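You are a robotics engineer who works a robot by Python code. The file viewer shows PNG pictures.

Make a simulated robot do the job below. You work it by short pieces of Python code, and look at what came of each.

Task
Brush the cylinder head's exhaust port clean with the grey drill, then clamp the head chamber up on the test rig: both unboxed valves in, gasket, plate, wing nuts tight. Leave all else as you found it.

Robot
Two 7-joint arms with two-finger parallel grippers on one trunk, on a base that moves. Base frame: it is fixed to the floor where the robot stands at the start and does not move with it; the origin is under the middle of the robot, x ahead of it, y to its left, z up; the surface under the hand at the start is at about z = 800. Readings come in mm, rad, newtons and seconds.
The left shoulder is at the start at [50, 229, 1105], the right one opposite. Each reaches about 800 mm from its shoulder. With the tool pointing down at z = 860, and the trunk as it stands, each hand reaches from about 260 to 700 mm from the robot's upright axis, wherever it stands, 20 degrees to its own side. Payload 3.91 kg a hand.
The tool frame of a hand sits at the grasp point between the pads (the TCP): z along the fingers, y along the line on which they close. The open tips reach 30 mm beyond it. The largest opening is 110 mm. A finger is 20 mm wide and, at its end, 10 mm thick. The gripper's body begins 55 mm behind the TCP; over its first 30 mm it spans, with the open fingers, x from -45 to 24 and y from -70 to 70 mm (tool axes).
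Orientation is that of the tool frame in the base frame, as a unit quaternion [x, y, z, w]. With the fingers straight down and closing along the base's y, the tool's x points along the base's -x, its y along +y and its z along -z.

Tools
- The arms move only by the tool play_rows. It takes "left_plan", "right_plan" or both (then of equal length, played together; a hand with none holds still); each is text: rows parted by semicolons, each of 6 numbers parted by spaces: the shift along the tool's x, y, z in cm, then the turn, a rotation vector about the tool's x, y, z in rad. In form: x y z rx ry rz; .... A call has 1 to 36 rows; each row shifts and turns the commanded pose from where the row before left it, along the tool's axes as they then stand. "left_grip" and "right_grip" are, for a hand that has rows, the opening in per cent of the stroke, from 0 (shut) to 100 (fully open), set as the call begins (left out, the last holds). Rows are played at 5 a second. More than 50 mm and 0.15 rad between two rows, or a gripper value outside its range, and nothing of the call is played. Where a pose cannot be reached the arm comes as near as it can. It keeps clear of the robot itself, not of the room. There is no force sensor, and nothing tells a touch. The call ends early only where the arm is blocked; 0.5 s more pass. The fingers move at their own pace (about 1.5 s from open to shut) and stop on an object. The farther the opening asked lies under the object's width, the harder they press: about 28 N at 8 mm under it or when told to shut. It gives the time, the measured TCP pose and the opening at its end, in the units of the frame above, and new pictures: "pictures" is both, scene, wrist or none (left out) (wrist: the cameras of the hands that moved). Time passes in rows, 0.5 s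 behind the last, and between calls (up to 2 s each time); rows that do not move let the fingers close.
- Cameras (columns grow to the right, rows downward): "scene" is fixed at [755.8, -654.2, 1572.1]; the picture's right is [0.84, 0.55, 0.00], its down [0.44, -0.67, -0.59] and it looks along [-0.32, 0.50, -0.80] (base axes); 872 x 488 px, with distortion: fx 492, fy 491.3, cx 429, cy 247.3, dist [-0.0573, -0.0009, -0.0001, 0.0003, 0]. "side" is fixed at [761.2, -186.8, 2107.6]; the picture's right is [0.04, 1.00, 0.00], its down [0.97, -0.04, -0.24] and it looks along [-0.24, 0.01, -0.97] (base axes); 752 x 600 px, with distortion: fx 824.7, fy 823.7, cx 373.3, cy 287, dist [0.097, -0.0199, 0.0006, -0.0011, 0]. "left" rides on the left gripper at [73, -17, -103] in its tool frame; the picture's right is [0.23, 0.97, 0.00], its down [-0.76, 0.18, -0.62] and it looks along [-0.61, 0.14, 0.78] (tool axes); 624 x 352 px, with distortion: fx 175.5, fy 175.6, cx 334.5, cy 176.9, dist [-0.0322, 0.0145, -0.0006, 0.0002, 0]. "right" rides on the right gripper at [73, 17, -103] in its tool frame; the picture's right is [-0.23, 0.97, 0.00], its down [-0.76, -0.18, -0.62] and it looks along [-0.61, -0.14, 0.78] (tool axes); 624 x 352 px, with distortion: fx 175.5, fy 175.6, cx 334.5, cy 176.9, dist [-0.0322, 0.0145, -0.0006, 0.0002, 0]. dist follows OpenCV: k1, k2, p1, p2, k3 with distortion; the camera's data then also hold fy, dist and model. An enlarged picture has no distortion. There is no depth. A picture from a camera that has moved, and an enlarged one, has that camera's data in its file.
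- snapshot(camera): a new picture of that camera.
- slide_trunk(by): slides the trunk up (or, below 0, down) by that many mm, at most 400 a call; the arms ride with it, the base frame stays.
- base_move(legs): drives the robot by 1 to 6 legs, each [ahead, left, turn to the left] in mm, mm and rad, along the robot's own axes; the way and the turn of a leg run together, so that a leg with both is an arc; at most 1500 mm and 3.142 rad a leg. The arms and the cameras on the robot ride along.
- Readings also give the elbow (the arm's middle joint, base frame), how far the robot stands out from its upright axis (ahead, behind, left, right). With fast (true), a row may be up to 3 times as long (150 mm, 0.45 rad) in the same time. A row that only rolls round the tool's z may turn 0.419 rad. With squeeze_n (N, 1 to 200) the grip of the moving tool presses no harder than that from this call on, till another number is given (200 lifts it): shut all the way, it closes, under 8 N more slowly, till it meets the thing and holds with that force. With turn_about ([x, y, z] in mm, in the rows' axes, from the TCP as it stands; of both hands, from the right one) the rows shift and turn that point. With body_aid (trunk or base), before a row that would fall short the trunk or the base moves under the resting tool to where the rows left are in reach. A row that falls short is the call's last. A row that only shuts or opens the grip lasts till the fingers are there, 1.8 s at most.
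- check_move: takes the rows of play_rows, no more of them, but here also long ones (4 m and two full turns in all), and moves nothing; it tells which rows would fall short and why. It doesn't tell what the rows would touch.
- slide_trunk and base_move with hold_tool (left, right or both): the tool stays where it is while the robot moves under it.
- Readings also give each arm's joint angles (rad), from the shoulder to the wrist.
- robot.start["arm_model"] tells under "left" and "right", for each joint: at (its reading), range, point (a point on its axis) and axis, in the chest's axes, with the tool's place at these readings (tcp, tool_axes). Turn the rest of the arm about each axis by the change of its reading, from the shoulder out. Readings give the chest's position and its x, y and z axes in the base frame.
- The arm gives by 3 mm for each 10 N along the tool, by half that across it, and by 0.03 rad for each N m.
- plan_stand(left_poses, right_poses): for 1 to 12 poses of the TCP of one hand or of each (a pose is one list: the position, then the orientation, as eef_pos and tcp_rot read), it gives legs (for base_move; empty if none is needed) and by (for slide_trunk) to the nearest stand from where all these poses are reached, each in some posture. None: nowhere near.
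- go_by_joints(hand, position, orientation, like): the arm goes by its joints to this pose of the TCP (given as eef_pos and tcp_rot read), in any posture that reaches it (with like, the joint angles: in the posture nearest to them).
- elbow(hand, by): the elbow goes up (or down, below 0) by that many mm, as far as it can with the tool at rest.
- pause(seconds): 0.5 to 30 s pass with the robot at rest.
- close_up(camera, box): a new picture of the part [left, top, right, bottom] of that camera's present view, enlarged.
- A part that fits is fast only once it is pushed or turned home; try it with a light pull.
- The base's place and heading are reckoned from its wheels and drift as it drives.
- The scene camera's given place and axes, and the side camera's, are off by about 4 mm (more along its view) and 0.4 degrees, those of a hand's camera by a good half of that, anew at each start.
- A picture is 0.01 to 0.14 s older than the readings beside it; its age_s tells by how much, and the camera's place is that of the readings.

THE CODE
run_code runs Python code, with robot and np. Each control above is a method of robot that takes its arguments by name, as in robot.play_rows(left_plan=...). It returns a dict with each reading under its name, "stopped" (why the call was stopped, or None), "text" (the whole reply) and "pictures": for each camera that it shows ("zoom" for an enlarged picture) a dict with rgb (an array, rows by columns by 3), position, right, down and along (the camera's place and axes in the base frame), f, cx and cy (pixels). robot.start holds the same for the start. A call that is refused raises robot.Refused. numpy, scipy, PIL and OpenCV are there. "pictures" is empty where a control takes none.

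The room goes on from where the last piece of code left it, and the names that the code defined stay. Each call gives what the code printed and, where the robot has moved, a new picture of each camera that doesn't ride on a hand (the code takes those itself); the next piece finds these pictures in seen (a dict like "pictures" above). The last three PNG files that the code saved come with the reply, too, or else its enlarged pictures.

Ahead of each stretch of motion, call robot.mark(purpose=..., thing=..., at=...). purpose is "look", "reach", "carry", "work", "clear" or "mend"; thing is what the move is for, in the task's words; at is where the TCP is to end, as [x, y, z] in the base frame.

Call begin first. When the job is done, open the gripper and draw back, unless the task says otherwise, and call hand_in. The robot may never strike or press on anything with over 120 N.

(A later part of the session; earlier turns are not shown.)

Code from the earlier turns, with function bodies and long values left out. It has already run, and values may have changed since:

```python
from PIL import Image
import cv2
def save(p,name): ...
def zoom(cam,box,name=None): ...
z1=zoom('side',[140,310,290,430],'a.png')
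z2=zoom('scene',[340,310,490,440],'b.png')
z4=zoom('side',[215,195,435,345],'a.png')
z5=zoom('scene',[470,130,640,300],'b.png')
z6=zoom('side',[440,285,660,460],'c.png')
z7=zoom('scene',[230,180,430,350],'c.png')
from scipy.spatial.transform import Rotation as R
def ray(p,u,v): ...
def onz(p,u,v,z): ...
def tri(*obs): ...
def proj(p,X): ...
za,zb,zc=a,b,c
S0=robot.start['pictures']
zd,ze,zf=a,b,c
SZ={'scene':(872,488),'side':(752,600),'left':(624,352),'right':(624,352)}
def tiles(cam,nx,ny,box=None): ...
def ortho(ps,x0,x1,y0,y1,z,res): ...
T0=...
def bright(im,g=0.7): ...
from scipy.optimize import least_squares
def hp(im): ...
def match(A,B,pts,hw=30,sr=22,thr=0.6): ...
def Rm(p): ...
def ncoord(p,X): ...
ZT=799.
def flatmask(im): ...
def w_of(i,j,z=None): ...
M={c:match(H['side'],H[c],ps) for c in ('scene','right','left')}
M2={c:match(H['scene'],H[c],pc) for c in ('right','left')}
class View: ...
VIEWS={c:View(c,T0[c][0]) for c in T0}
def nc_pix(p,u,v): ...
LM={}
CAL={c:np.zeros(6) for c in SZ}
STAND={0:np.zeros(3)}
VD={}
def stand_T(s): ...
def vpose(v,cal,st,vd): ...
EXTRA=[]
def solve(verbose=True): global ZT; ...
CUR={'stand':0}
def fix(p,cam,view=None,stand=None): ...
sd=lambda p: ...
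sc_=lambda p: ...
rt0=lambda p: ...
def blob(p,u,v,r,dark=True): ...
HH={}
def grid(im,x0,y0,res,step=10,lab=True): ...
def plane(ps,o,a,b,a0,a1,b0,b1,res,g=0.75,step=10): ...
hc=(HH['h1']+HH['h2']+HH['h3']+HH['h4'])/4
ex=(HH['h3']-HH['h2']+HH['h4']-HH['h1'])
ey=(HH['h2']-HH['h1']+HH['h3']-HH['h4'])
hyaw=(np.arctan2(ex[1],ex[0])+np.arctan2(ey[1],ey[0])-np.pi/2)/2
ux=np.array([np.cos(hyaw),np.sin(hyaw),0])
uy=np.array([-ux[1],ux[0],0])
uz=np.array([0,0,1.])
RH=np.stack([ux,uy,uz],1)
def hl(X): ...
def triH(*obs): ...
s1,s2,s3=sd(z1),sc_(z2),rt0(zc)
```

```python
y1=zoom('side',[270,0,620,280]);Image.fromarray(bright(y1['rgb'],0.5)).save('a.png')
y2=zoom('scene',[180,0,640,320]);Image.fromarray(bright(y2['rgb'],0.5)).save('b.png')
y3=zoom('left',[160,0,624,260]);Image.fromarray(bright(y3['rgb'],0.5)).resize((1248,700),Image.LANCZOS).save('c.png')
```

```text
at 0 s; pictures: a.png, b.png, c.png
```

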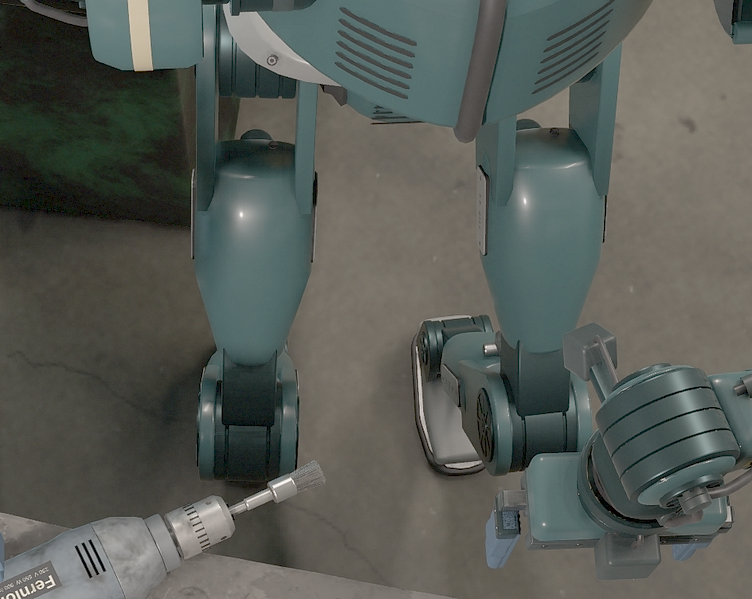

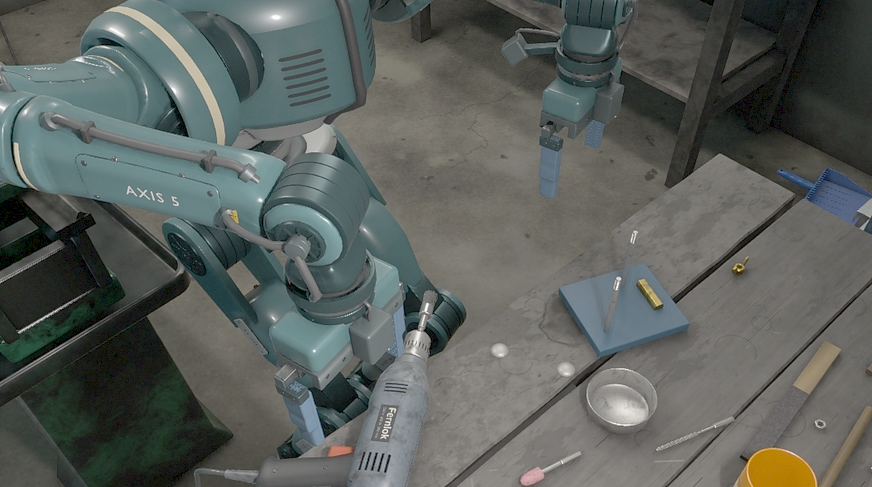

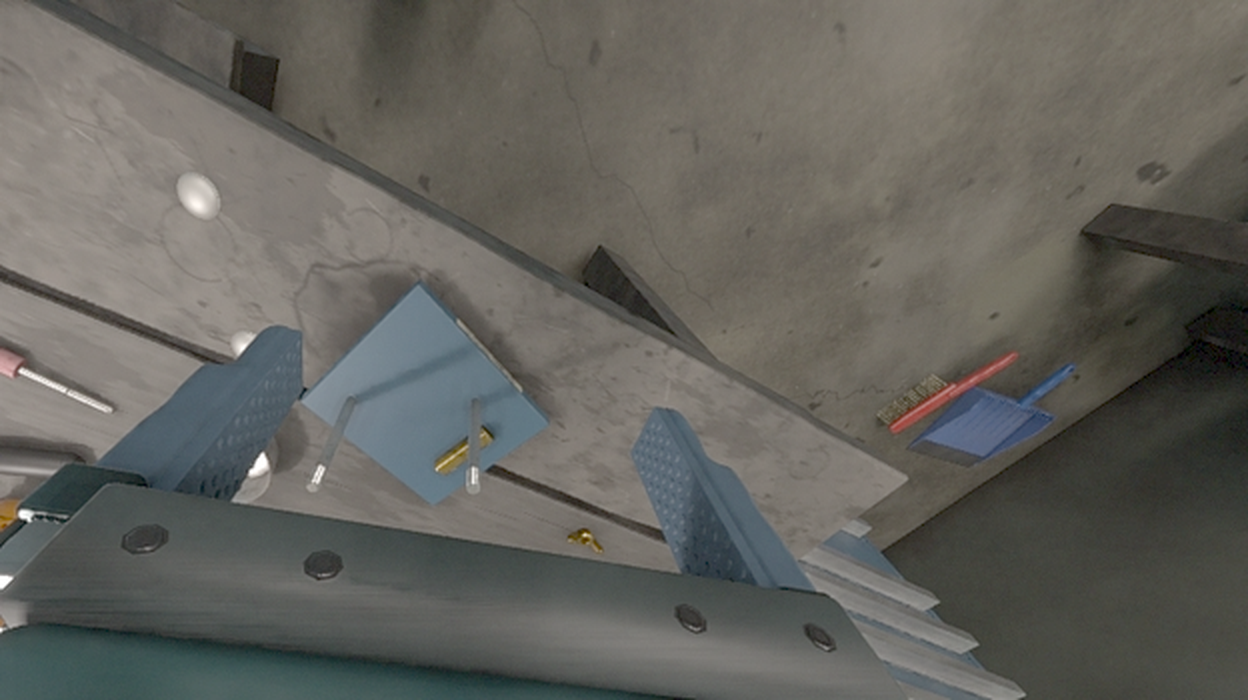

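```python
np.set_printoptions(precision=1)
print('knee L',tri((sd(y1),540,440),(sc_(y2),447,318)))
print('chest bar',tri((sd(y1),467,135),(sc_(y2),358,105)))
print('shoulder band',tri((sd(y1),143,70),(sc_(y2),220,130)))
L3=fix(y3,'left','left')
for uv in [(600,248),(582,275),(278,56),(240,42),(1110,206),(1082,232)]:
    print('floor',onz(L3,uv[0]/2,uv[1]/2,0))
print('foot',onz(sd(y1),460,475,10),onz(sd(y1),430,318,10))
print('lathe foot',onz(sd(y1),185,226,0),onz(sc_(y2),233,437,0),onz(sc_(y2),210,465,0))
for z in (600,700,800): print('lathe tray',z,onz(sc_(S0['scene']),243,185,z),onz(sc_(S0['scene']),95,276,z))
# bench edge
for uv in [(100,210),(400,264),(752,327)]: print('edge',onz(sd(S0['side']),*uv,ZT))
zs1=zoom('side',[470,335,510,370],'a.png')
zs2=zoom('scene',[512,140,572,225],'b.png')
zs3=zoom('scene',[465,60,535,135],'c.png')
print(zs1['f'],zs2['f'],zs3['f'])
```

```text
knee L (array([189.7, 139. , 464.2]), [0.63, 0.63])
chest bar (array([ 154.9,   -0.9, 1006.1]), [1.66, 1.66])
shoulder band (array([ 145.4, -217.9, 1088.1]), [2.32, 2.32])
floor [555.1 351.5   0. ]
floor [617.8 333.    0. ]
floor [ 389.8 -330.4    0. ]
floor [ 386.  -395.1    0. ]
floor [ 234.2 1366.6    0. ]
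floor [ 286.7 1358.9    0. ]
foot [ 73.1 126.5  10. ] [-136.2  103.4   10. ]
lathe foot [-280.  -201.6    0. ] [-274.3 -159.1    0. ] [-264.1 -249.8    0. ]
lathe tray 600 [-183.2 -153.4  600. ] [-267.6 -569.   600. ]
lathe tray 700 [ -86.7 -205.1  700. ] [-162.4 -577.9  700. ]
lathe tray 800 [   9.9 -256.7  800. ] [ -57.2 -586.9  800. ]
edge [ 285.7 -623.3  800.4]
edge [ 397.2 -132.6  800.4]
edge [522.8 417.6 800.4]
12660.6 2790.6 3118.8
at 0 s; pictures: a.png, b.png, c.png
```

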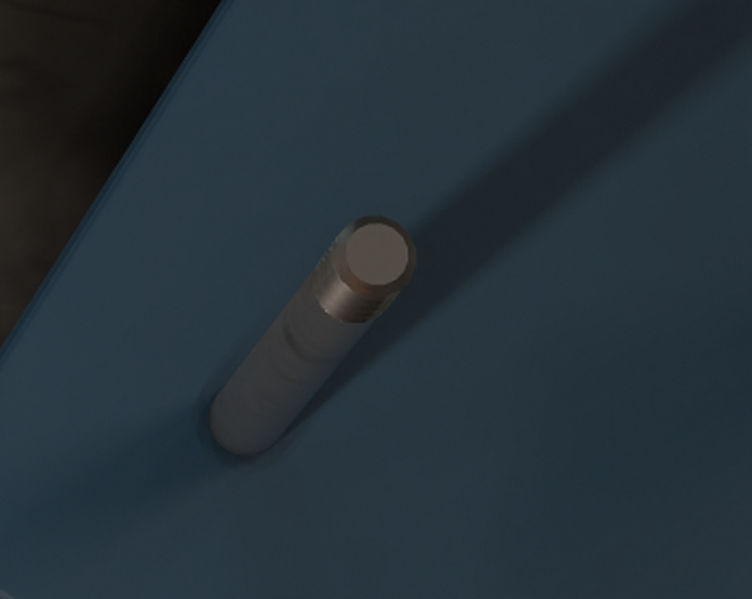

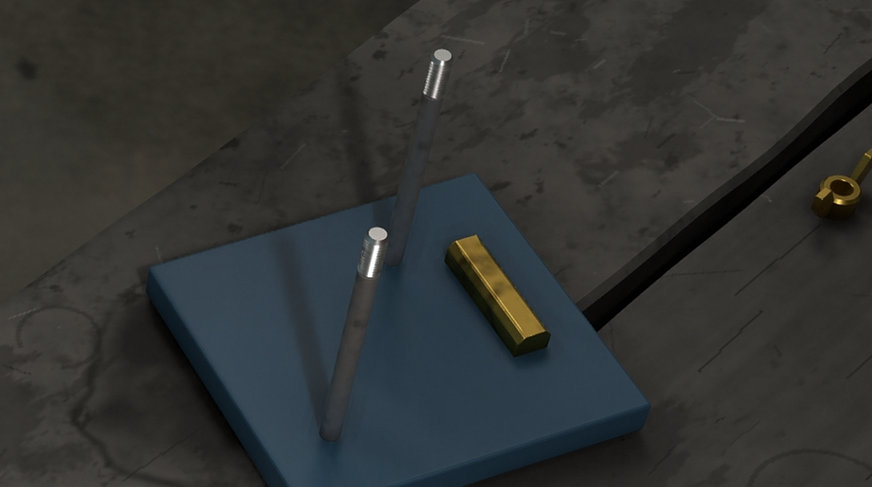

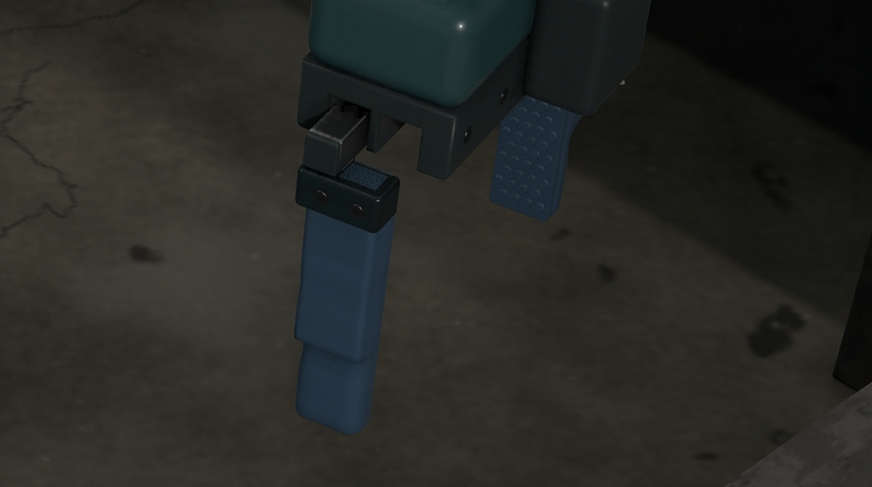

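```python
y4=zoom('scene',[0,60,400,400]);Image.fromarray(bright(y4['rgb'],0.45)).resize((1308,730),Image.LANCZOS).save('a.png')
y5=zoom('side',[150,0,450,170]);Image.fromarray(bright(y5['rgb'],0.45)).save('b.png')
y6=zoom('scene',[140,110,330,270]);Image.fromarray(bright(y6['rgb'],0.45)).save('c.png')
```

```text
at 0 s; pictures: a.png, b.png, c.png
```

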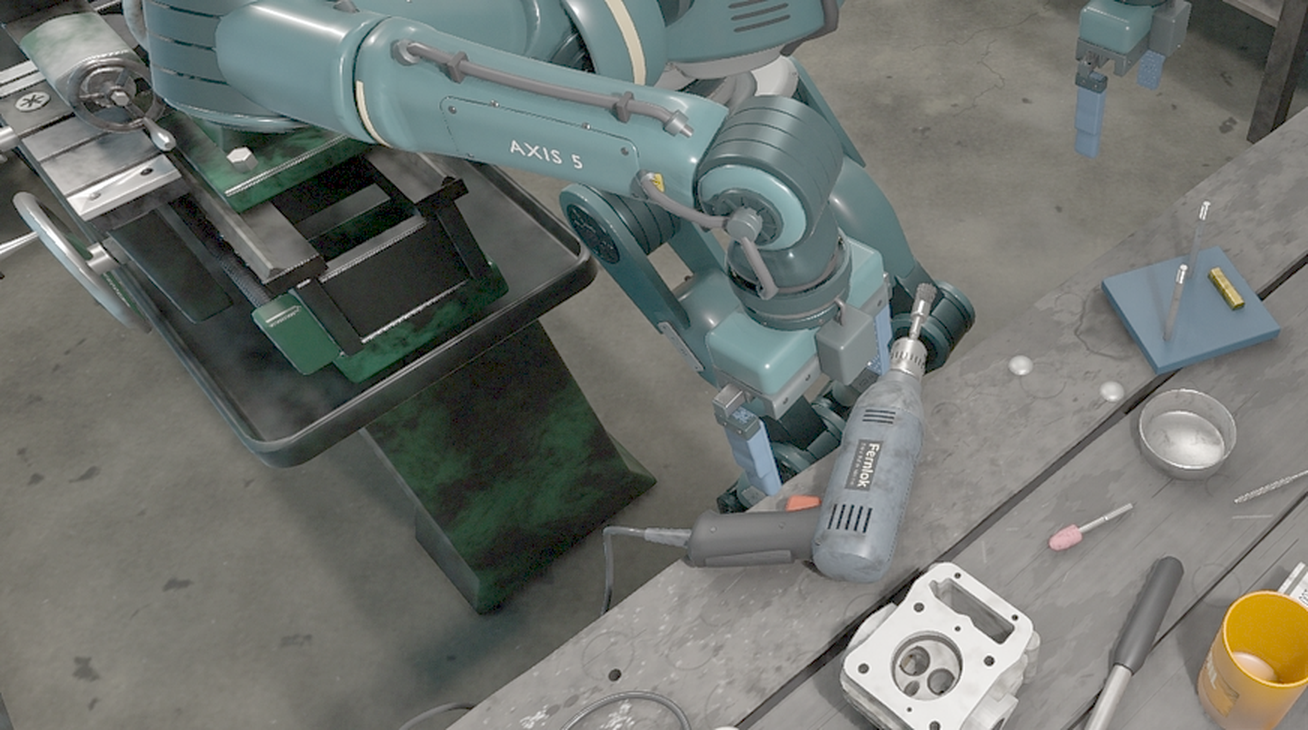

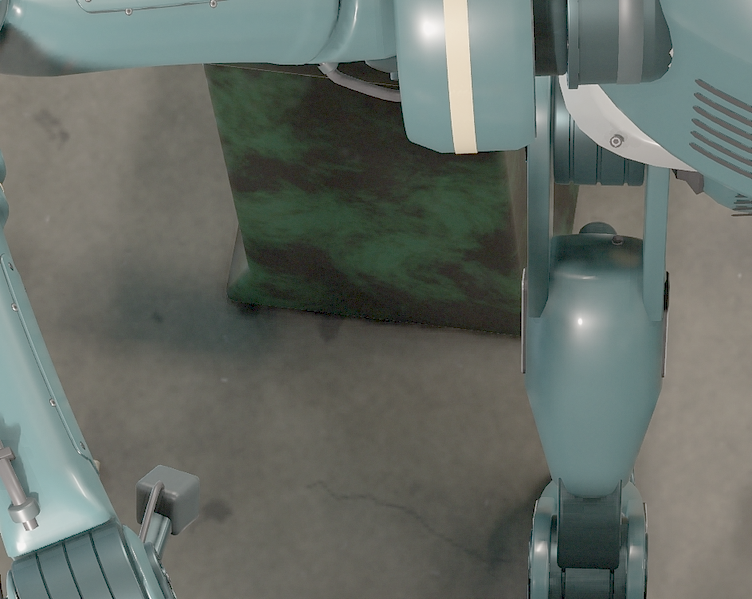

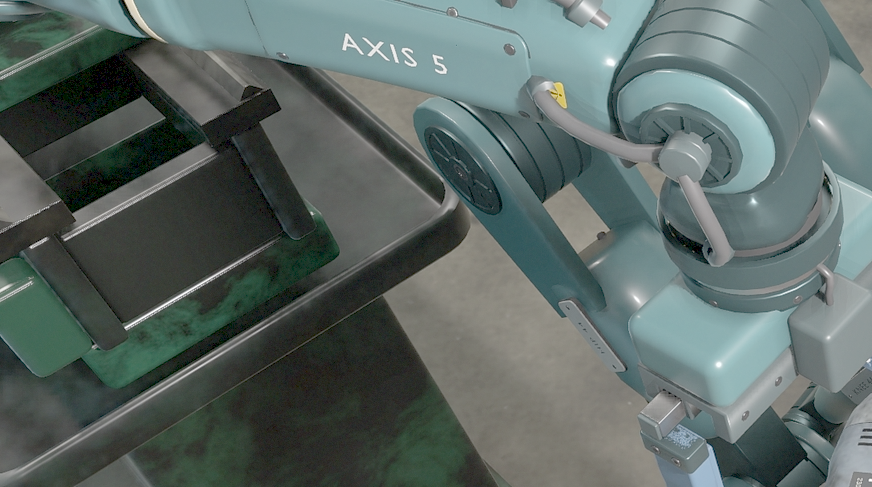

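```python
def linehit(pa,uv1,uv2,pb,uv):
    o,d1=ray(pa,*uv1);_,d2=ray(pa,*uv2);n=np.cross(d1,d2);o2,d=ray(pb,*uv);return o2+d*((o-o2)@n)/(d@n)
for uv in [(207,63),(300,74),(380,84)]:
    print('tray low',linehit(sc_(y4),(310/1.5,460/1.5),(585/1.5,287/1.5),sd(y5),uv))
print('foot corner',tri((sc_(y4),482/1.5,614/1.5),(sd(y5),229,299)))
for z in (560,600,640): print(z,onz(sc_(y4),595/1.5,275/1.5,z),onz(sc_(y4),275/1.5,466/1.5,z))
print('bump',tri((sc_(y6),602,236),(sd(y5),617,240)))
print('hip',tri((sc_(y6),565,160),(sd(y5),600,170)))
o,d=ray(sc_(y6),462,168);print('hip disc',o+d*(-190-o[1])/d[1])
o,d=ray(sc_(y4),160/1.5,140/1.5)
for z in (900,1000,1100): print('handle',onz(sc_(y4),165/1.5,143/1.5,z),onz(sc_(y4),310/1.5,262/1.5,z-150))
print(robot.plan_stand(left_poses=[[574.6,-441.4,878,0.047,0.999,0,0],[553.7,31.9,1000,0.309,0.951,0,0],[320,-65,880,0.545,0.839,0,0]],right_poses=[[400,-388,835,-0.23,0.973,0,0]]))
```

```text
tray low [-253.9 -444.3  571.7]
tray low [-239.8 -367.1  572.8]
tray low [-226.4 -300.8  575. ]
foot corner (array([-328.3, -513.2,   13.5]), [0.44, 0.44])
560 [-223.1 -131.8  560. ] [-310.2 -571.1  560. ]
600 [-184.4 -152.5  600. ] [-268.1 -574.4  600. ]
640 [-145.7 -173.2  640. ] [-226.  -577.8  640. ]
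bump (array([ -38.4, -114.8,  644.2]), [0.49, 0.49])
hip (array([ -36.8, -128.7,  746.7]), [2.42, 2.42])
hip disc [ -80.3 -190.   762.6]
handle [-408.7 -420.1  900. ] [-327.8 -396.   750. ]
handle [-235.5 -455.1 1000. ] [-196.1 -427.6  850. ]
handle [ -62.4 -490.2 1100. ] [ -64.3 -459.2  950. ]
{'stopped': None, 'text': 'legs: [[0.0, -450.0, 0.0], [0.0, 0.0, -0.262]]\nby: 0.0', 'legs': [[0.0, -450.0, 0.0], [0.0, 0.0, -0.262]], 'by': 0.0, 'pictures': {}}
at 0 s; pictures: scene, side
```

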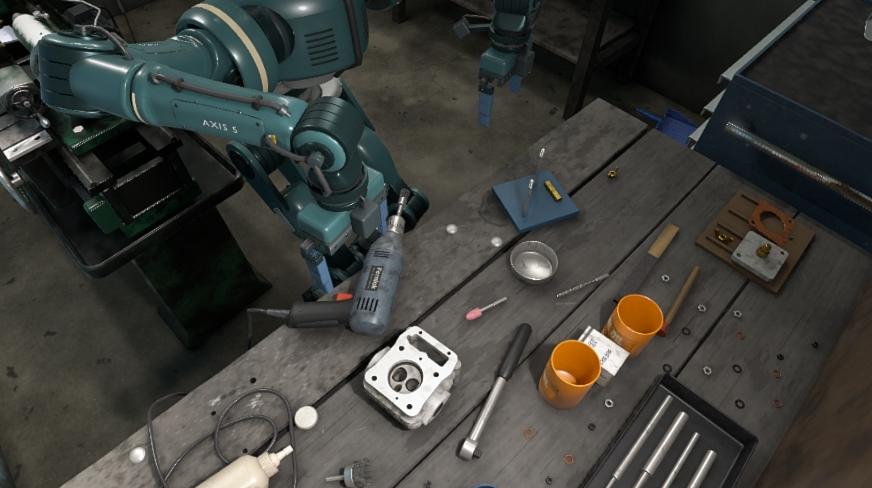

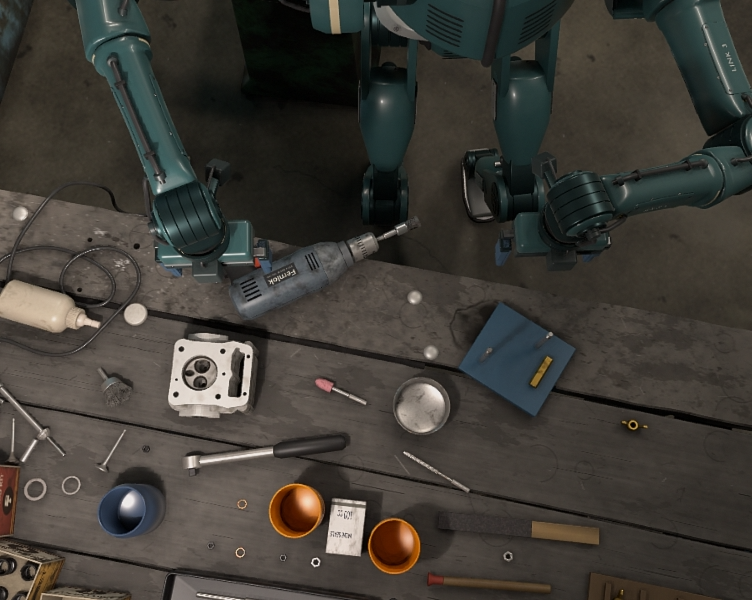

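```python
AM=robot.start['arm_model']
def fk(h,q):
    m=AM[h];Rt=np.eye(3);t=np.zeros(3);pts=[];axs=[]
    for i in range(7):
        a=Rt@np.array(m['axis'][i]);a/=np.linalg.norm(a);p=Rt@np.array(m['point'][i])+t
        pts.append(p);axs.append(a)
        Ri=R.from_rotvec(a*(q[i]-m['at'][i])).as_matrix()
        Rt=Ri@Rt;t=Ri@(t-p)+p
    return Rt@np.array(m['tcp'])+t,Rt@np.array(m['tool_axes']).T,np.array(pts),np.array(axs)
def ik(h,P,Rw,base,zc=1104.8,q0=None,n=6):
    Rb=R.from_rotvec([0,0,base[2]]).as_matrix();Pc=Rb.T@(np.array(P,float)-[base[0],base[1],zc]);Rc=Rb.T@Rw
    rg=np.array(AM[h]['range']);mid=rg.mean(1);hw=(rg[:,1]-rg[:,0])/2
    def f(q):
        p,Rr,_,_=fk(h,q)
        return np.r_[(p-Pc),R.from_matrix(Rc.T@Rr).as_rotvec()*300,0.5*((q-mid)/hw)**3]
    q=np.clip(AM[h]['at'] if q0 is None else q0,rg[:,0]+1e-3,rg[:,1]-1e-3)
    s=least_squares(f,q,bounds=(rg[:,0],rg[:,1]),max_nfev=150)
    el=Rb@fk(h,s.x)[2][3]+[base[0],base[1],zc]
    return s.x,float(np.linalg.norm(s.fun[:6])),el
def Rz(d): return R.from_rotvec([0,0,np.radians(d)]).as_matrix()
RD=np.diag([-1.,1,-1])
def down(yaw): return Rz(yaw)@RD
np.set_printoptions(precision=2)
for base in [(60,-420,0.175),(50,-450,0.1)]:
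    print(base)
    q=None
    for n,P,Rw in [('head',[574.6,-441.4,878],down(-5.4)),('head up',[560,-400,990],down(-10)),('brush',[314,-52,869],down(-66.4)),('rig up',[553.7,31.9,1005],down(-36)),('rig',[553.7,31.9,894],down(-36))]:
        q,e,el=ik('left',P,Rw,base,q0=q);print(' L',n,q,round(e,1),el)
    q=None
    for n,P,Rw in [('drill',[400,-388,835],down(26)),('vB',[670,-737,831],down(0)),('vA',[690,-592,831],down(-30))]:
        q,e,el=ik('right',P,Rw,base,q0=q);print(' R',n,q,round(e,1),el)
r0=rt0(S0['right'])
for uv in [(345,425),(300,362),(30,350)]: print('box foot',onz(r0,uv[0]/2,uv[1]/2,ZT))
y7=zoom('left',[220,0,320,70]);Image.fromarray(bright(y7['rgb'],0.45)).save('a.png')
y8=zoom('right',[0,150,240,330]);Image.fromarray(bright(y8['rgb'],0.7)).resize((1248,700),Image.LANCZOS).save('b.png')
y9=zoom('side',[0,400,125,500]);Image.fromarray(bright(y9['rgb'],0.7)).save('c.png')
```

```text
(60, -420, 0.175)
 L head [ 1.51 -0.2  -1.62  0.89  1.55 -1.51  0.83] 0.0 [ 378.07 -214.79 1086.74]
 L head up [ 1.79 -0.04 -1.66  1.1   1.81 -1.58  0.79] 0.0 [ 372.08 -165.62 1171.31]
 L brush [ 1.16  1.44 -1.32  2.31  1.43 -1.49 -0.46] 0.0 [  71.98  124.2  1085.66]
 L rig up [ 1.83  0.79 -1.74  1.12  1.73 -1.67 -0.48] 0.0 [ 255.92   55.83 1162.07]
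 L rig [ 1.55  0.82 -1.61  1.16  1.58 -1.52 -0.46] 0.0 [ 255.17   63.03 1099.48]
 R drill [-1.15  2.57  0.96  2.24  1.62 -0.94  1.26] 88.0 [ 422.65 -745.93 1203.68]
 R vB [-1.15  2.57  0.24  1.14  2.56 -0.9   0.12] 2.1 [ 421.85 -755.93 1193.86]
 R vA [-1.15  2.57  0.6   1.36  2.16 -0.92  1.13] 50.0 [ 422.91 -750.29 1197.89]
(50, -450, 0.1)
 L head [ 1.53 -0.01 -1.64  1.05  1.58 -1.49  0.87] 0.0 [ 387.09 -207.79 1092.25]
 L head up [ 1.81  0.14 -1.69  1.23  1.82 -1.57  0.8 ] 0.0 [ 374.58 -163.53 1175.32]
 L brush [ 0.05  1.71 -0.3   2.28  1.52 -1.29 -0.57] 0.0 [  63.11   90.82 1142.6 ]
 L rig up [-0.98  2.37  0.73  1.07  2.12 -1.45 -0.65] 0.0 [ 255.13    9.15 1220.91]
 L rig [-1.14  2.37  0.64  1.12  2.16 -1.19 -0.64] 0.0 [ 271.74   10.71 1185.9 ]
 R drill [-1.15  2.57  1.01  2.21  1.66 -0.91  1.17] 132.2 [ 387.1  -801.74 1204.54]
 R vB [-1.15  2.57  0.46  1.23  2.32 -0.91  0.31] 35.3 [ 386.72 -808.6  1196.09]
 R vA [-1.15  2.57  0.72  1.44  2.05 -0.91  1.21] 96.9 [ 387.33 -804.91 1199.67]
box foot [ 674.72 -950.04  800.39]
box foot [ 553.86 -906.39  800.39]
box foot [  468.8  -1183.7    800.39]
at 0 s; pictures: a.png, b.png, c.png
```

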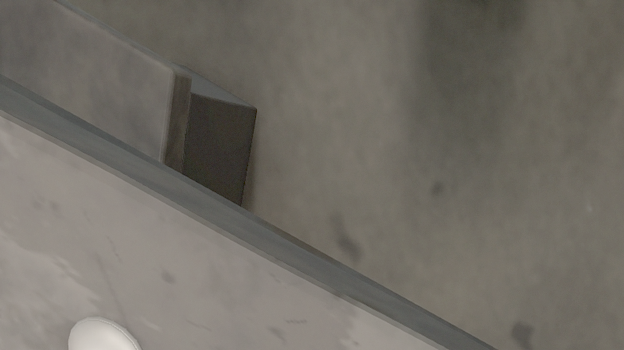

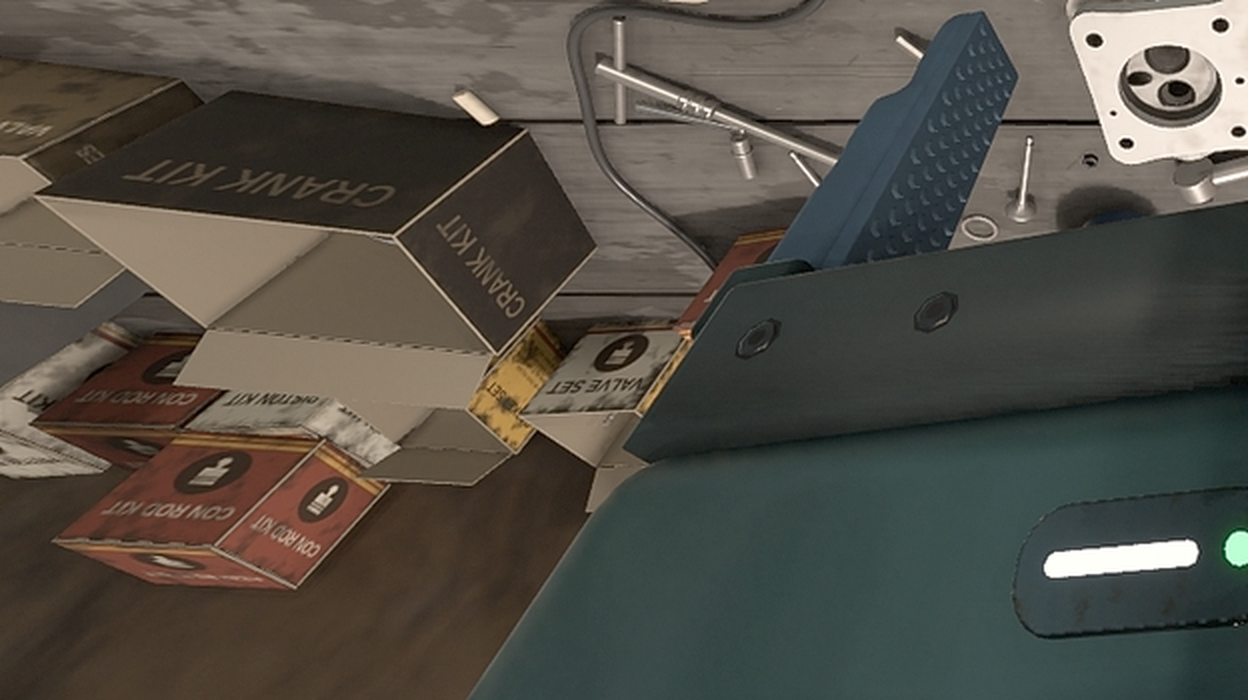

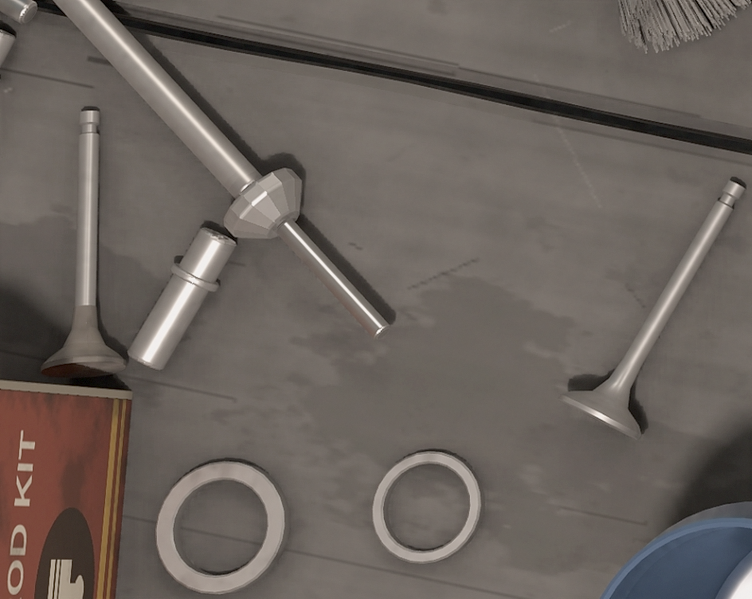

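```python
QR_A=np.array([1.5,0.5,1.5,1.5,1.6,-1.5,0.3]);QR_B=np.array([1.5,0.5,-1.5,1.5,1.6,-1.5,0.3]);QR_C=np.array([1.5,0.5,1.5,1.5,-1.6,-1.5,0.3])
base=(60,-420,0.175)
for q0 in (QR_A,QR_B,QR_C):
    q=q0
    for n,P,Rw in [('start',[571,-718,1047],down(10)),('drill',[400,-388,835],down(26)),('vB',[670,-737,831],down(0)),('vA',[690,-592,831],down(-30))]:
        q,e,el=ik('right',P,Rw,base,q0=q);print(' R',n,q,round(e,1),el)
v9=sd(y9)
for n,tip,a,b,r in [('A',(738,181),(561,397),(643,437),11),('B',(90,108),(41,371),(126,364),11)]:
    A=onz(v9,*a,ZT+r);B=onz(v9,*b,ZT+r);T=onz(v9,*tip,ZT+2.5)
    print(n,'tip',T,'head',(A+B)/2,'dia',np.linalg.norm(A-B),'len',np.linalg.norm(T-(A+B)/2))
for u,v in [(131,391),(117,395),(0,380),(116,598)]:
    print('box',[onz(v9,u,v,z) for z in (800,850,880)])
print(robot.check_move(right_plan="11 35 21 0 0 -0.28")['text'])
```

```text
R start [ 2.05  1.14 -1.78  1.62  1.78 -1.79  0.49] 0.0 [ 328.45 -882.22 1168.98]
 R drill [ 1.52  0.37 -1.78  2.    1.42 -1.38  1.38] 0.0 [ 456.42 -677.38 1084.11]
 R vB [ 1.36  0.91 -1.49  1.13  1.49 -1.44  0.39] 0.0 [ 387.59 -831.42 1062.86]
 R vA [ 1.4   0.6  -1.54  1.04  1.48 -1.44  1.14] 0.0 [ 435.88 -747.81 1060.62]
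 R start [ 2.05  1.14 -1.78  1.62  1.78 -1.79  0.49] 0.0 [ 328.45 -882.22 1168.98]
 R drill [ 1.52  0.37 -1.78  2.    1.42 -1.38  1.38] 0.0 [ 456.42 -677.38 1084.11]
 R vB [ 1.36  0.91 -1.49  1.13  1.49 -1.44  0.39] 0.0 [ 387.59 -831.42 1062.86]
 R vA [ 1.4   0.6  -1.54  1.04  1.48 -1.44  1.14] 0.0 [ 435.88 -747.81 1060.62]
 R start [ 2.26 -0.36  2.08  1.62 -2.22 -1.36 -1.03] 0.0 [ 363.92 -505.92 1287.11]
 R drill [ 2.02 -0.4   2.57  1.9  -1.77 -1.12 -1.48] 236.1 [ 393.62 -480.75 1216.06]
 R vB [ 1.5  -0.19  1.74  1.13 -1.59 -1.37 -0.77] 0.0 [ 445.14 -546.12 1079.16]
 R vA [ 1.62 -0.38  1.98  1.04 -1.82 -1.25  0.09] 0.0 [ 422.06 -488.52 1109.96]
A tip [ 646.25 -568.62  802.89] head [ 705.08 -598.76  811.39] dia 23.825363345125492 len 66.64414115128646
B tip [ 620.95 -737.66  802.89] head [ 687.63 -731.48  811.39] dia 21.592027237848924 len 67.50135940375989
box [array([ 693.42, -723.68,  800.  ]), array([ 695.89, -703.08,  850.  ]), array([ 697.38, -690.71,  880.  ])]
box [array([ 694.29, -727.22,  800.  ]), array([ 696.73, -706.48,  850.  ]), array([ 698.2 , -694.03,  880.  ])]
box [array([ 689.34, -757.56,  800.  ]), array([ 691.98, -735.65,  850.  ]), array([ 693.55, -722.51,  880.  ])]
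box [array([ 744.97, -724.28,  800.  ]), array([ 745.47, -703.65,  850.  ]), array([ 745.77, -691.27,  880.  ])]
right hand would fall short: row 1 (row 1: joint 1, 2 at its end (1 is at the shoulder); short by 106.0 mm and 0.07 rad; another posture of the arm reaches the last pose; with body_aid the robot looks for a place from which the rows are in reach)
at 0 s; pictures: scene, side
```

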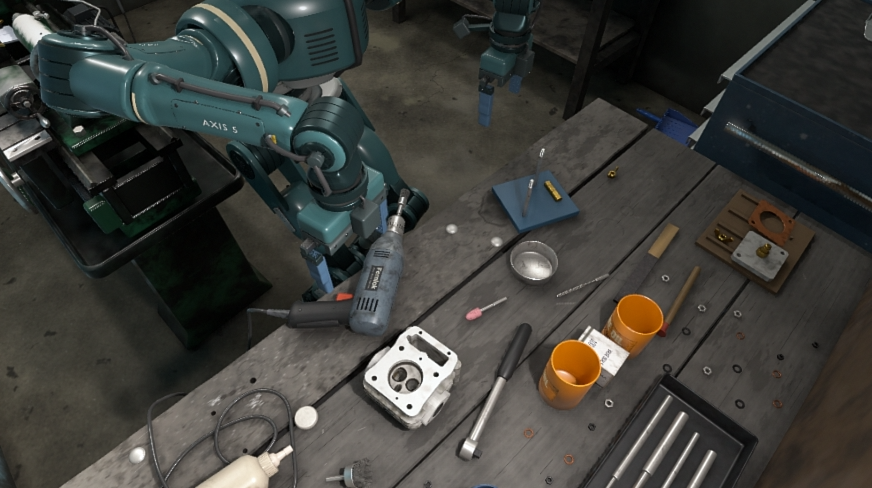

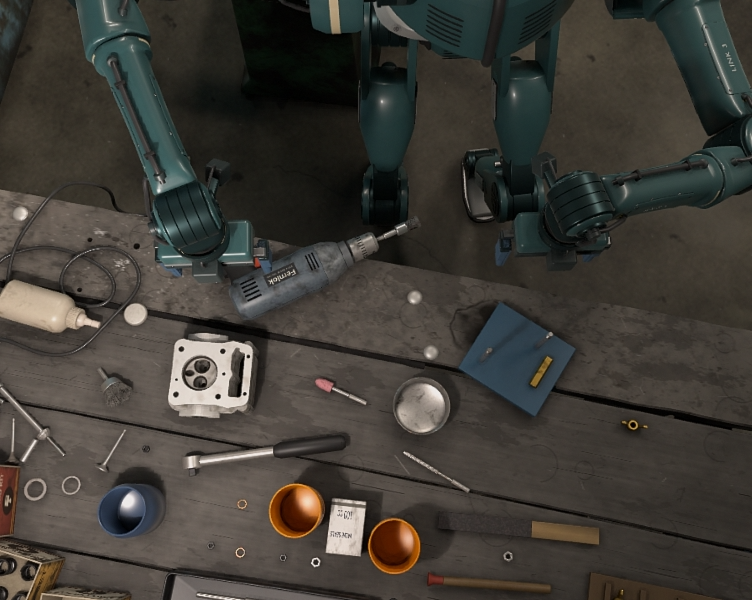

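```python
y10=zoom('side',[0,150,200,260]);Image.fromarray(bright(y10['rgb'],0.5)).save('a.png')
y11=zoom('scene',[120,285,320,440]);Image.fromarray(bright(y11['rgb'],0.5)).save('b.png')
y12=zoom('right',[0,0,300,120]);Image.fromarray(bright(y12['rgb'],0.5)).save('c.png')
```

```text
at 0 s; pictures: a.png, b.png, c.png
```

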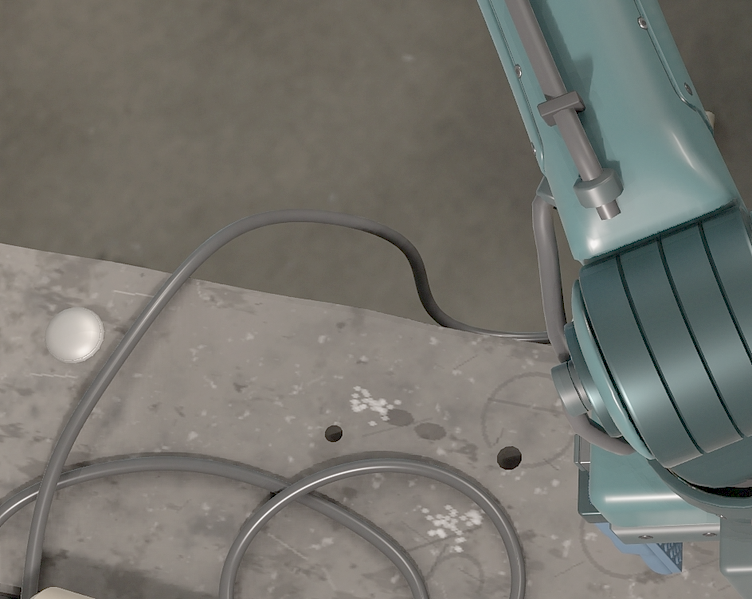

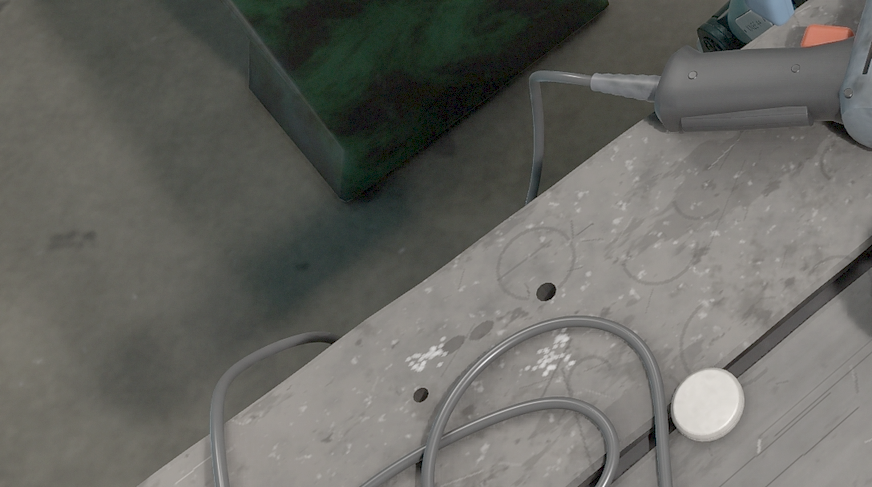

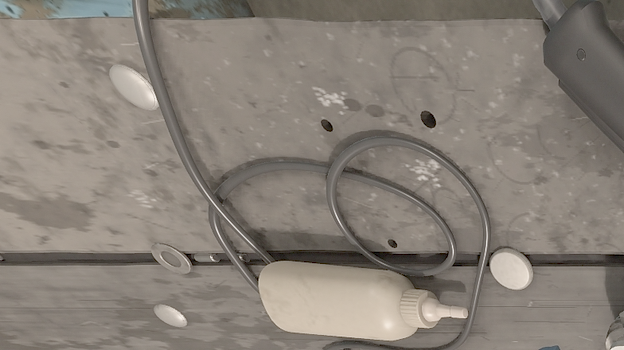

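```python
from scipy.interpolate import splprep,splev
cs=np.array([(165,290),(210,245),(260,220),(310,215),(360,222),(395,238),(414,260),(422,290),(440,316),(475,332),(510,337),(548,338)],float)
tck,_=splprep(cs.T,s=0,k=2);cur=np.array(splev(np.linspace(0,1,400),tck)).T
np.set_printoptions(precision=0)
for uv in [(216,420),(222,385),(245,360),(280,344),(310,337),(333,339),(531,200),(538,150)]:
    res=[tri((sc_(y11),*uv),(sd(y10),*c)) for c in cur]
    e=np.array([r[1][0] for r in res]);ii=[i for i in range(1,399) if e[i]<=e[i-1] and e[i]<=e[i+1]] or [int(e.argmin())]
    print(uv,[(res[i][0],e[i],cur[i]) for i in ii])
print('bend',onz(sc_(y11),540,76,812),'relief end',onz(sc_(y11),592,81,815))
for z in (500,550,600,650,700): print(z,onz(sd(y10),440,316,z),onz(sd(y10),548,338,z),onz(sc_(y11),531,200,z))
g=cv2.cvtColor(y10['rgb'],cv2.COLOR_RGB2GRAY)
Image.fromarray(bright(y10['rgb'][180:380,330:600],0.5)).resize((1080,800),Image.BICUBIC).save('a.png')
print('barrel',onz(sd(S0['side']),20,20,0),onz(sd(S0['side']),0,120,0),onz(r0,110,3,0),onz(r0,110,3,880))
```

```text
(216, 420) [(array([ 269., -703.,  815.]), np.float64(0.0), array([175., 277.])), (array([ 242., -706.,  776.]), np.float64(1.05), array([204., 250.])), (array([ 240., -706.,  773.]), np.float64(1.07), array([206., 248.])), (array([ 239., -707.,  771.]), np.float64(1.07), array([207., 247.])), (array([ 239., -707.,  770.]), np.float64(1.07), array([208., 246.])), (array([ 238., -707.,  769.]), np.float64(1.07), array([209., 246.])), (array([ 237., -707.,  768.]), np.float64(1.07), array([210., 245.])), (array([ 235., -707.,  765.]), np.float64(1.06), array([212., 244.])), (array([ 210., -709.,  724.]), np.float64(0.01), array([246., 225.]))]
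(222, 385) [(array([ 270., -689.,  837.]), np.float64(0.0), array([189., 263.])), (array([ 257., -690.,  817.]), np.float64(0.3), array([205., 249.])), (array([ 256., -690.,  815.]), np.float64(0.31), array([206., 248.])), (array([ 255., -691.,  814.]), np.float64(0.31), array([207., 247.])), (array([ 254., -691.,  813.]), np.float64(0.31), array([208., 246.])), (array([ 254., -691.,  812.]), np.float64(0.31), array([209., 246.])), (array([ 252., -691.,  809.]), np.float64(0.3), array([211., 244.])), (array([ 240., -691.,  790.]), np.float64(0.01), array([228., 234.]))]
(245, 360) [(array([ 270., -677.,  843.]), np.float64(3.86), array([206., 248.])), (array([ 269., -677.,  841.]), np.float64(3.87), array([208., 246.])), (array([ 267., -677.,  839.]), np.float64(3.88), array([210., 245.])), (array([ 267., -677.,  838.]), np.float64(3.88), array([211., 244.])), (array([ 266., -677.,  837.]), np.float64(3.88), array([212., 244.])), (array([ 265., -677.,  835.]), np.float64(3.87), array([214., 242.])), (array([ 263., -677.,  833.]), np.float64(3.86), array([216., 241.])), (array([ 223., -677.,  766.]), np.float64(0.03), array([283., 216.]))]
(280, 344) [(array([ 278., -665.,  854.]), np.float64(10.48), array([215., 242.])), (array([ 277., -665.,  853.]), np.float64(10.48), array([216., 241.])), (array([ 276., -665.,  851.]), np.float64(10.49), array([218., 240.])), (array([ 274., -665.,  849.]), np.float64(10.48), array([220., 238.])), (array([ 273., -665.,  846.]), np.float64(10.47), array([222., 237.])), (array([ 213., -661.,  738.]), np.float64(0.04), array([341., 218.]))]
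(310, 337) [(array([ 285., -657.,  860.]), np.float64(16.52), array([220., 238.])), (array([ 284., -657.,  858.]), np.float64(16.53), array([222., 237.])), (array([ 283., -657.,  857.]), np.float64(16.53), array([223., 237.])), (array([ 282., -657.,  856.]), np.float64(16.53), array([224., 236.])), (array([ 282., -657.,  855.]), np.float64(16.53), array([225., 235.])), (array([ 281., -657.,  854.]), np.float64(16.53), array([226., 235.])), (array([ 280., -657.,  852.]), np.float64(16.52), array([228., 234.])), (array([ 213., -648.,  719.]), np.float64(0.03), array([381., 230.]))]
(333, 339) [(array([ 288., -653.,  858.]), np.float64(21.72), array([225., 235.])), (array([ 287., -653.,  856.]), np.float64(21.73), array([227., 234.])), (array([ 286., -653.,  855.]), np.float64(21.73), array([228., 234.])), (array([ 284., -653.,  851.]), np.float64(21.73), array([231., 232.])), (array([ 283., -653.,  850.]), np.float64(21.73), array([232., 231.])), (array([ 282., -653.,  848.]), np.float64(21.72), array([234., 230.])), (array([ 216., -641.,  705.]), np.float64(0.1), array([404., 246.]))]
(531, 200) [(array([ 376., -575., 1016.]), np.float64(49.26), array([247., 224.])), (array([ 375., -575., 1014.]), np.float64(49.28), array([250., 223.])), (array([ 374., -575., 1013.]), np.float64(49.28), array([251., 223.])), (array([ 374., -575., 1013.]), np.float64(49.28), array([252., 222.])), (array([ 373., -574., 1011.]), np.float64(49.27), array([254., 222.]))]
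(538, 150) [(array([ 386., -564., 1049.]), np.float64(45.99), array([246., 225.])), (array([ 385., -563., 1048.]), np.float64(46.0), array([248., 224.])), (array([ 385., -563., 1047.]), np.float64(46.0), array([249., 224.])), (array([ 384., -563., 1047.]), np.float64(46.0), array([250., 223.])), (array([ 383., -563., 1045.]), np.float64(45.99), array([252., 222.]))]
bend [ 258. -472.  812.] relief end [ 288. -459.  815.]
500 [ 176. -688.  500.] [ 191. -630.  500.] [ 129. -479.  500.]
550 [ 194. -672.  550.] [ 209. -617.  550.] [ 158. -488.  550.]
600 [ 213. -657.  600.] [ 226. -603.  600.] [ 187. -496.  600.]
650 [ 231. -641.  650.] [ 244. -589.  650.] [ 217. -504.  650.]
700 [ 249. -625.  700.] [ 262. -575.  700.] [ 246. -512.  700.]
barrel [ -570. -1126.     0.] [ -270. -1165.     0.] [   30. -1352.     0.] [ 297. -597.  880.]
at 0 s; pictures: a.png
```

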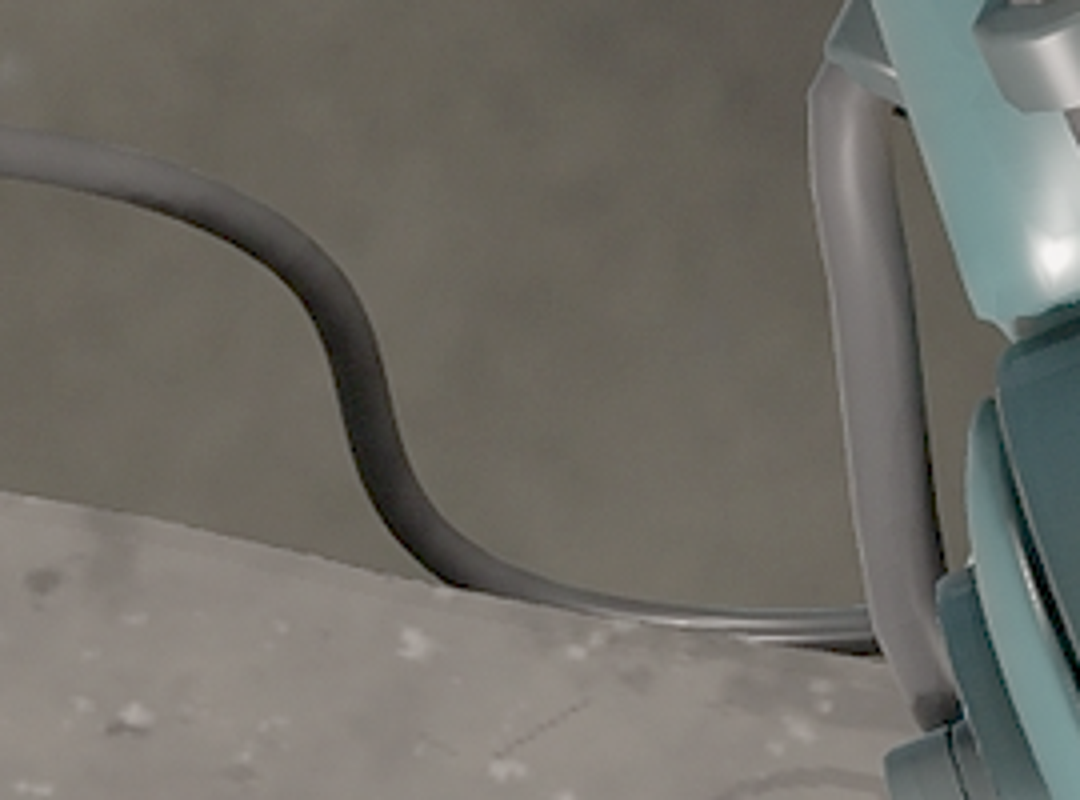

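```python
from scipy.spatial.transform import Slerp
from scipy.ndimage import uniform_filter1d
np.set_printoptions(precision=2)
ST=dict(robot.start)
def upd(r,show=True):
    for k,v in r.items():
        if k not in('pictures',): ST[k]=v
    if show:
        print('t',r.get('clock'),'stopped:',r['stopped'])
        for h in('left','right'):
            P,Rw=cur(h);z=Rw[:,2];print(' ',h,P,'yaw %.1f'%np.degrees(np.arctan2(-Rw[0,1],Rw[1,1])),'z',z*100,'w',ST[h+'_gripper_width'],'q',np.array(ST[h+'_joint angles']))
    return r
def o2w(P,Rw=None):
    Rs,t=stand_T(STAND[CUR['stand']]);return (Rs@np.array(P,float)+t) if Rw is None else (Rs@np.array(P,float)+t,Rs@Rw)
def w2o(P,Rw=None):
    Rs,t=stand_T(STAND[CUR['stand']]);return Rs.T@(np.array(P,float)-t) if Rw is None else (Rs.T@(np.array(P,float)-t),Rs.T@Rw)
def cur(h): return o2w(ST[h+'_eef_pos'],R.from_quat(ST[h+'_tcp_rot']).as_matrix())
def dense(start,wps,v=45,w=0.135,delay=0):
    Ps=[np.array(start[0],float)];Rs=[start[1]];T=[0.]
    if delay: Ps.append(Ps[0]);Rs.append(Rs[0]);T.append(float(delay))
    for wp in wps:
        P=np.array(wp[0],float);Rw=Rs[-1] if wp[1] is None else wp[1];vv=wp[2] if len(wp)>2 else v
        c=max(np.linalg.norm(P-Ps[-1])/vv,np.linalg.norm(R.from_matrix(Rs[-1].T@Rw).as_rotvec())/w,0.05)
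        Ps.append(P);Rs.append(Rw);T.append(T[-1]+c)
    return np.array(T),np.array(Ps),Rs
def sample(D,n=None,sm=2.0):
    T,Ps,Rs=D;tot=T[-1]+sm;n0=int(np.ceil(tot));k=20
    t=np.arange(-int(sm*k)-k,int((tot+sm+1)*k))/k;tc=np.clip(t-sm/2,0,T[-1])
    P=np.stack([np.interp(tc,T,Ps[:,i]) for i in range(3)],1)
    Q=Slerp(T,R.from_matrix(np.array(Rs)))(tc).as_quat()
    for i in range(1,len(Q)):
        if Q[i]@Q[i-1]<0:Q[i]*=-1
    if sm>0:
        m=int(sm*k)|1;P=uniform_filter1d(P,m,axis=0,mode='nearest');Q=uniform_filter1d(Q,m,axis=0,mode='nearest')
    ts=np.arange(1,n0+1)*tot/n0
    out=[(np.array([np.interp(x,t,P[:,i]) for i in range(3)]),R.from_quat([np.interp(x,t,Q[:,i]) for i in range(4)]).as_matrix()) for x in ts]
    out[-1]=(Ps[-1],Rs[-1]);return out
def rows_of(start,poses):
    P,Rw=start;rows=[]
    for p,r in poses:
        rows.append(np.r_[Rw.T@(p-P)/10,R.from_matrix(Rw.T@r).as_rotvec()]);P,Rw=p,r
    return rows
def txt(rows): return '; '.join(' '.join('%.5f'%x for x in r) for r in rows)
def plan(h,wps,start=None,sm=2.0,**k):
    s=start or cur(h);return rows_of(s,sample(dense(s,wps,**k),sm=sm))
def play(L=None,Rr=None,lg=None,rg=None,check=True,dry=False,show=True,**kw):
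    n=max(len(x) for x in(L,Rr) if x is not None);a={}
    for h,x in(('left',L),('right',Rr)):
        if x is not None:a[h]=list(x)+[np.zeros(6)]*(n-len(x))
    for i in range(0,n,36):
        args={h+'_plan':txt(x[i:i+36]) for h,x in a.items()}
        if check:
            t=robot.check_move(**args)['text']
            if dry or 'short' in t: print(n,'rows; check:',t)
            if dry or 'would fall short' in t: return None
        if lg is not None:args['left_grip']=lg/1.1
        if rg is not None:args['right_grip']=rg/1.1
        r=upd(robot.play_rows(**args,**kw),show and i+36>=n)
        if r['stopped']: print(r['text']);break
    return r
def mark(purpose,thing,at): robot.mark(purpose=purpose,thing=thing,at=[float(round(x,1)) for x in w2o(at)])
mark('reach','cylinder head',[574.6,-441.4,880])
r=robot.base_move(legs=[[42,-425,0.172]])
upd(r);print(r['text'])
```

```text
t 3.2 stopped: stopped in leg 1: the robot was blocked (the scanner: something stands in the base's way); the commanded pose is now the measured one
  left [ 449.8   35.3 1016.4] yaw 0.8 z [   0.    0. -100.] w 110.0 q [ 1.46  0.34 -1.1   1.65  1.5  -2.01  1.27]
  right [ 460.7 -407.5 1047.7] yaw 0.7 z [   0.    0. -100.] w 110.2 q [-0.55  2.21  0.55  1.62  2.1  -1.46  0.36]
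clock: 3.2
left_eef_pos: [449.8, 35.3, 1016.4]
left_tcp_rot: [-0.007, 1.0, 0.0, 0.0]
left_gripper_width: 110.0
left_joint angles: [1.464, 0.34, -1.103, 1.649, 1.496, -2.009, 1.269]
left_elbow: [348.5, 287.8, 1079.8]
right_eef_pos: [460.7, -407.5, 1047.7]
right_tcp_rot: [-0.006, 1.0, 0.0, 0.0]
right_gripper_width: 110.2
right_joint angles: [-0.55, 2.213, 0.55, 1.616, 2.105, -1.459, 0.36]
right_elbow: [174.7, -500.1, 1259.0]
trunk travel left (down, up): [-325.0, 178.0]
robot x, y, heading: [2.9, -30.3, 0.013]
stands out: [497.0, 295.0, 383.0, 542.0]
chest position: [2.2, -32.3, 1104.8]
chest axes: [[0.9999, 0.0131, 0.0], [-0.0131, 0.9999, 0.0], [0.0, 0.0, 1.0]]
stopped in leg 1: the robot was blocked (the scanner: something stands in the base's way); the commanded pose is now the measured one
at 3 s; pictures: scene, side
```

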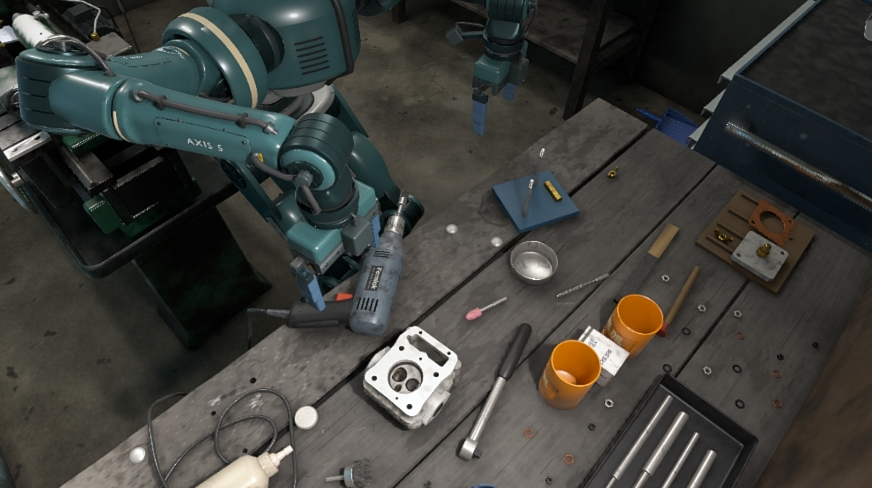

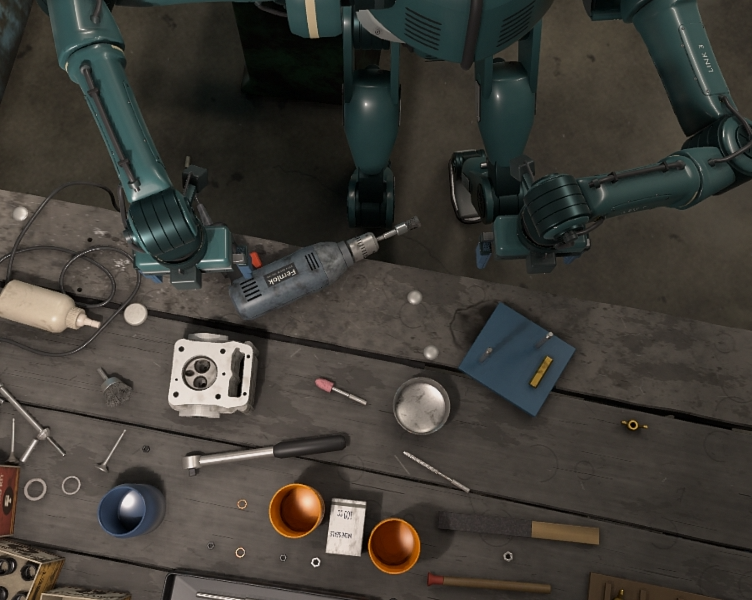

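```python
mark('reach','cylinder head',[574.6,-441.4,880])
r=robot.base_move(legs=[[95,-30,0],[-52,-355,0],[0,0,0.16]])
upd(r);print(r['robot x, y, heading'],r['stands out'])
```

```text
t 8.4 stopped: None
  left [ 480.9 -286.6 1018.3] yaw 9.4 z [   0.    0. -100.] w 110.0 q [ 1.46  0.34 -1.1   1.65  1.5  -2.01  1.27]
  right [ 555.7 -723.6 1047.3] yaw 9.3 z [  -0.02    0.2  -100.  ] w 110.2 q [-0.55  2.21  0.55  1.62  2.1  -1.46  0.36]
[47.4, -419.0, 0.166] [497.0, 295.0, 383.0, 542.0]
at 8 s; pictures: scene, side
```

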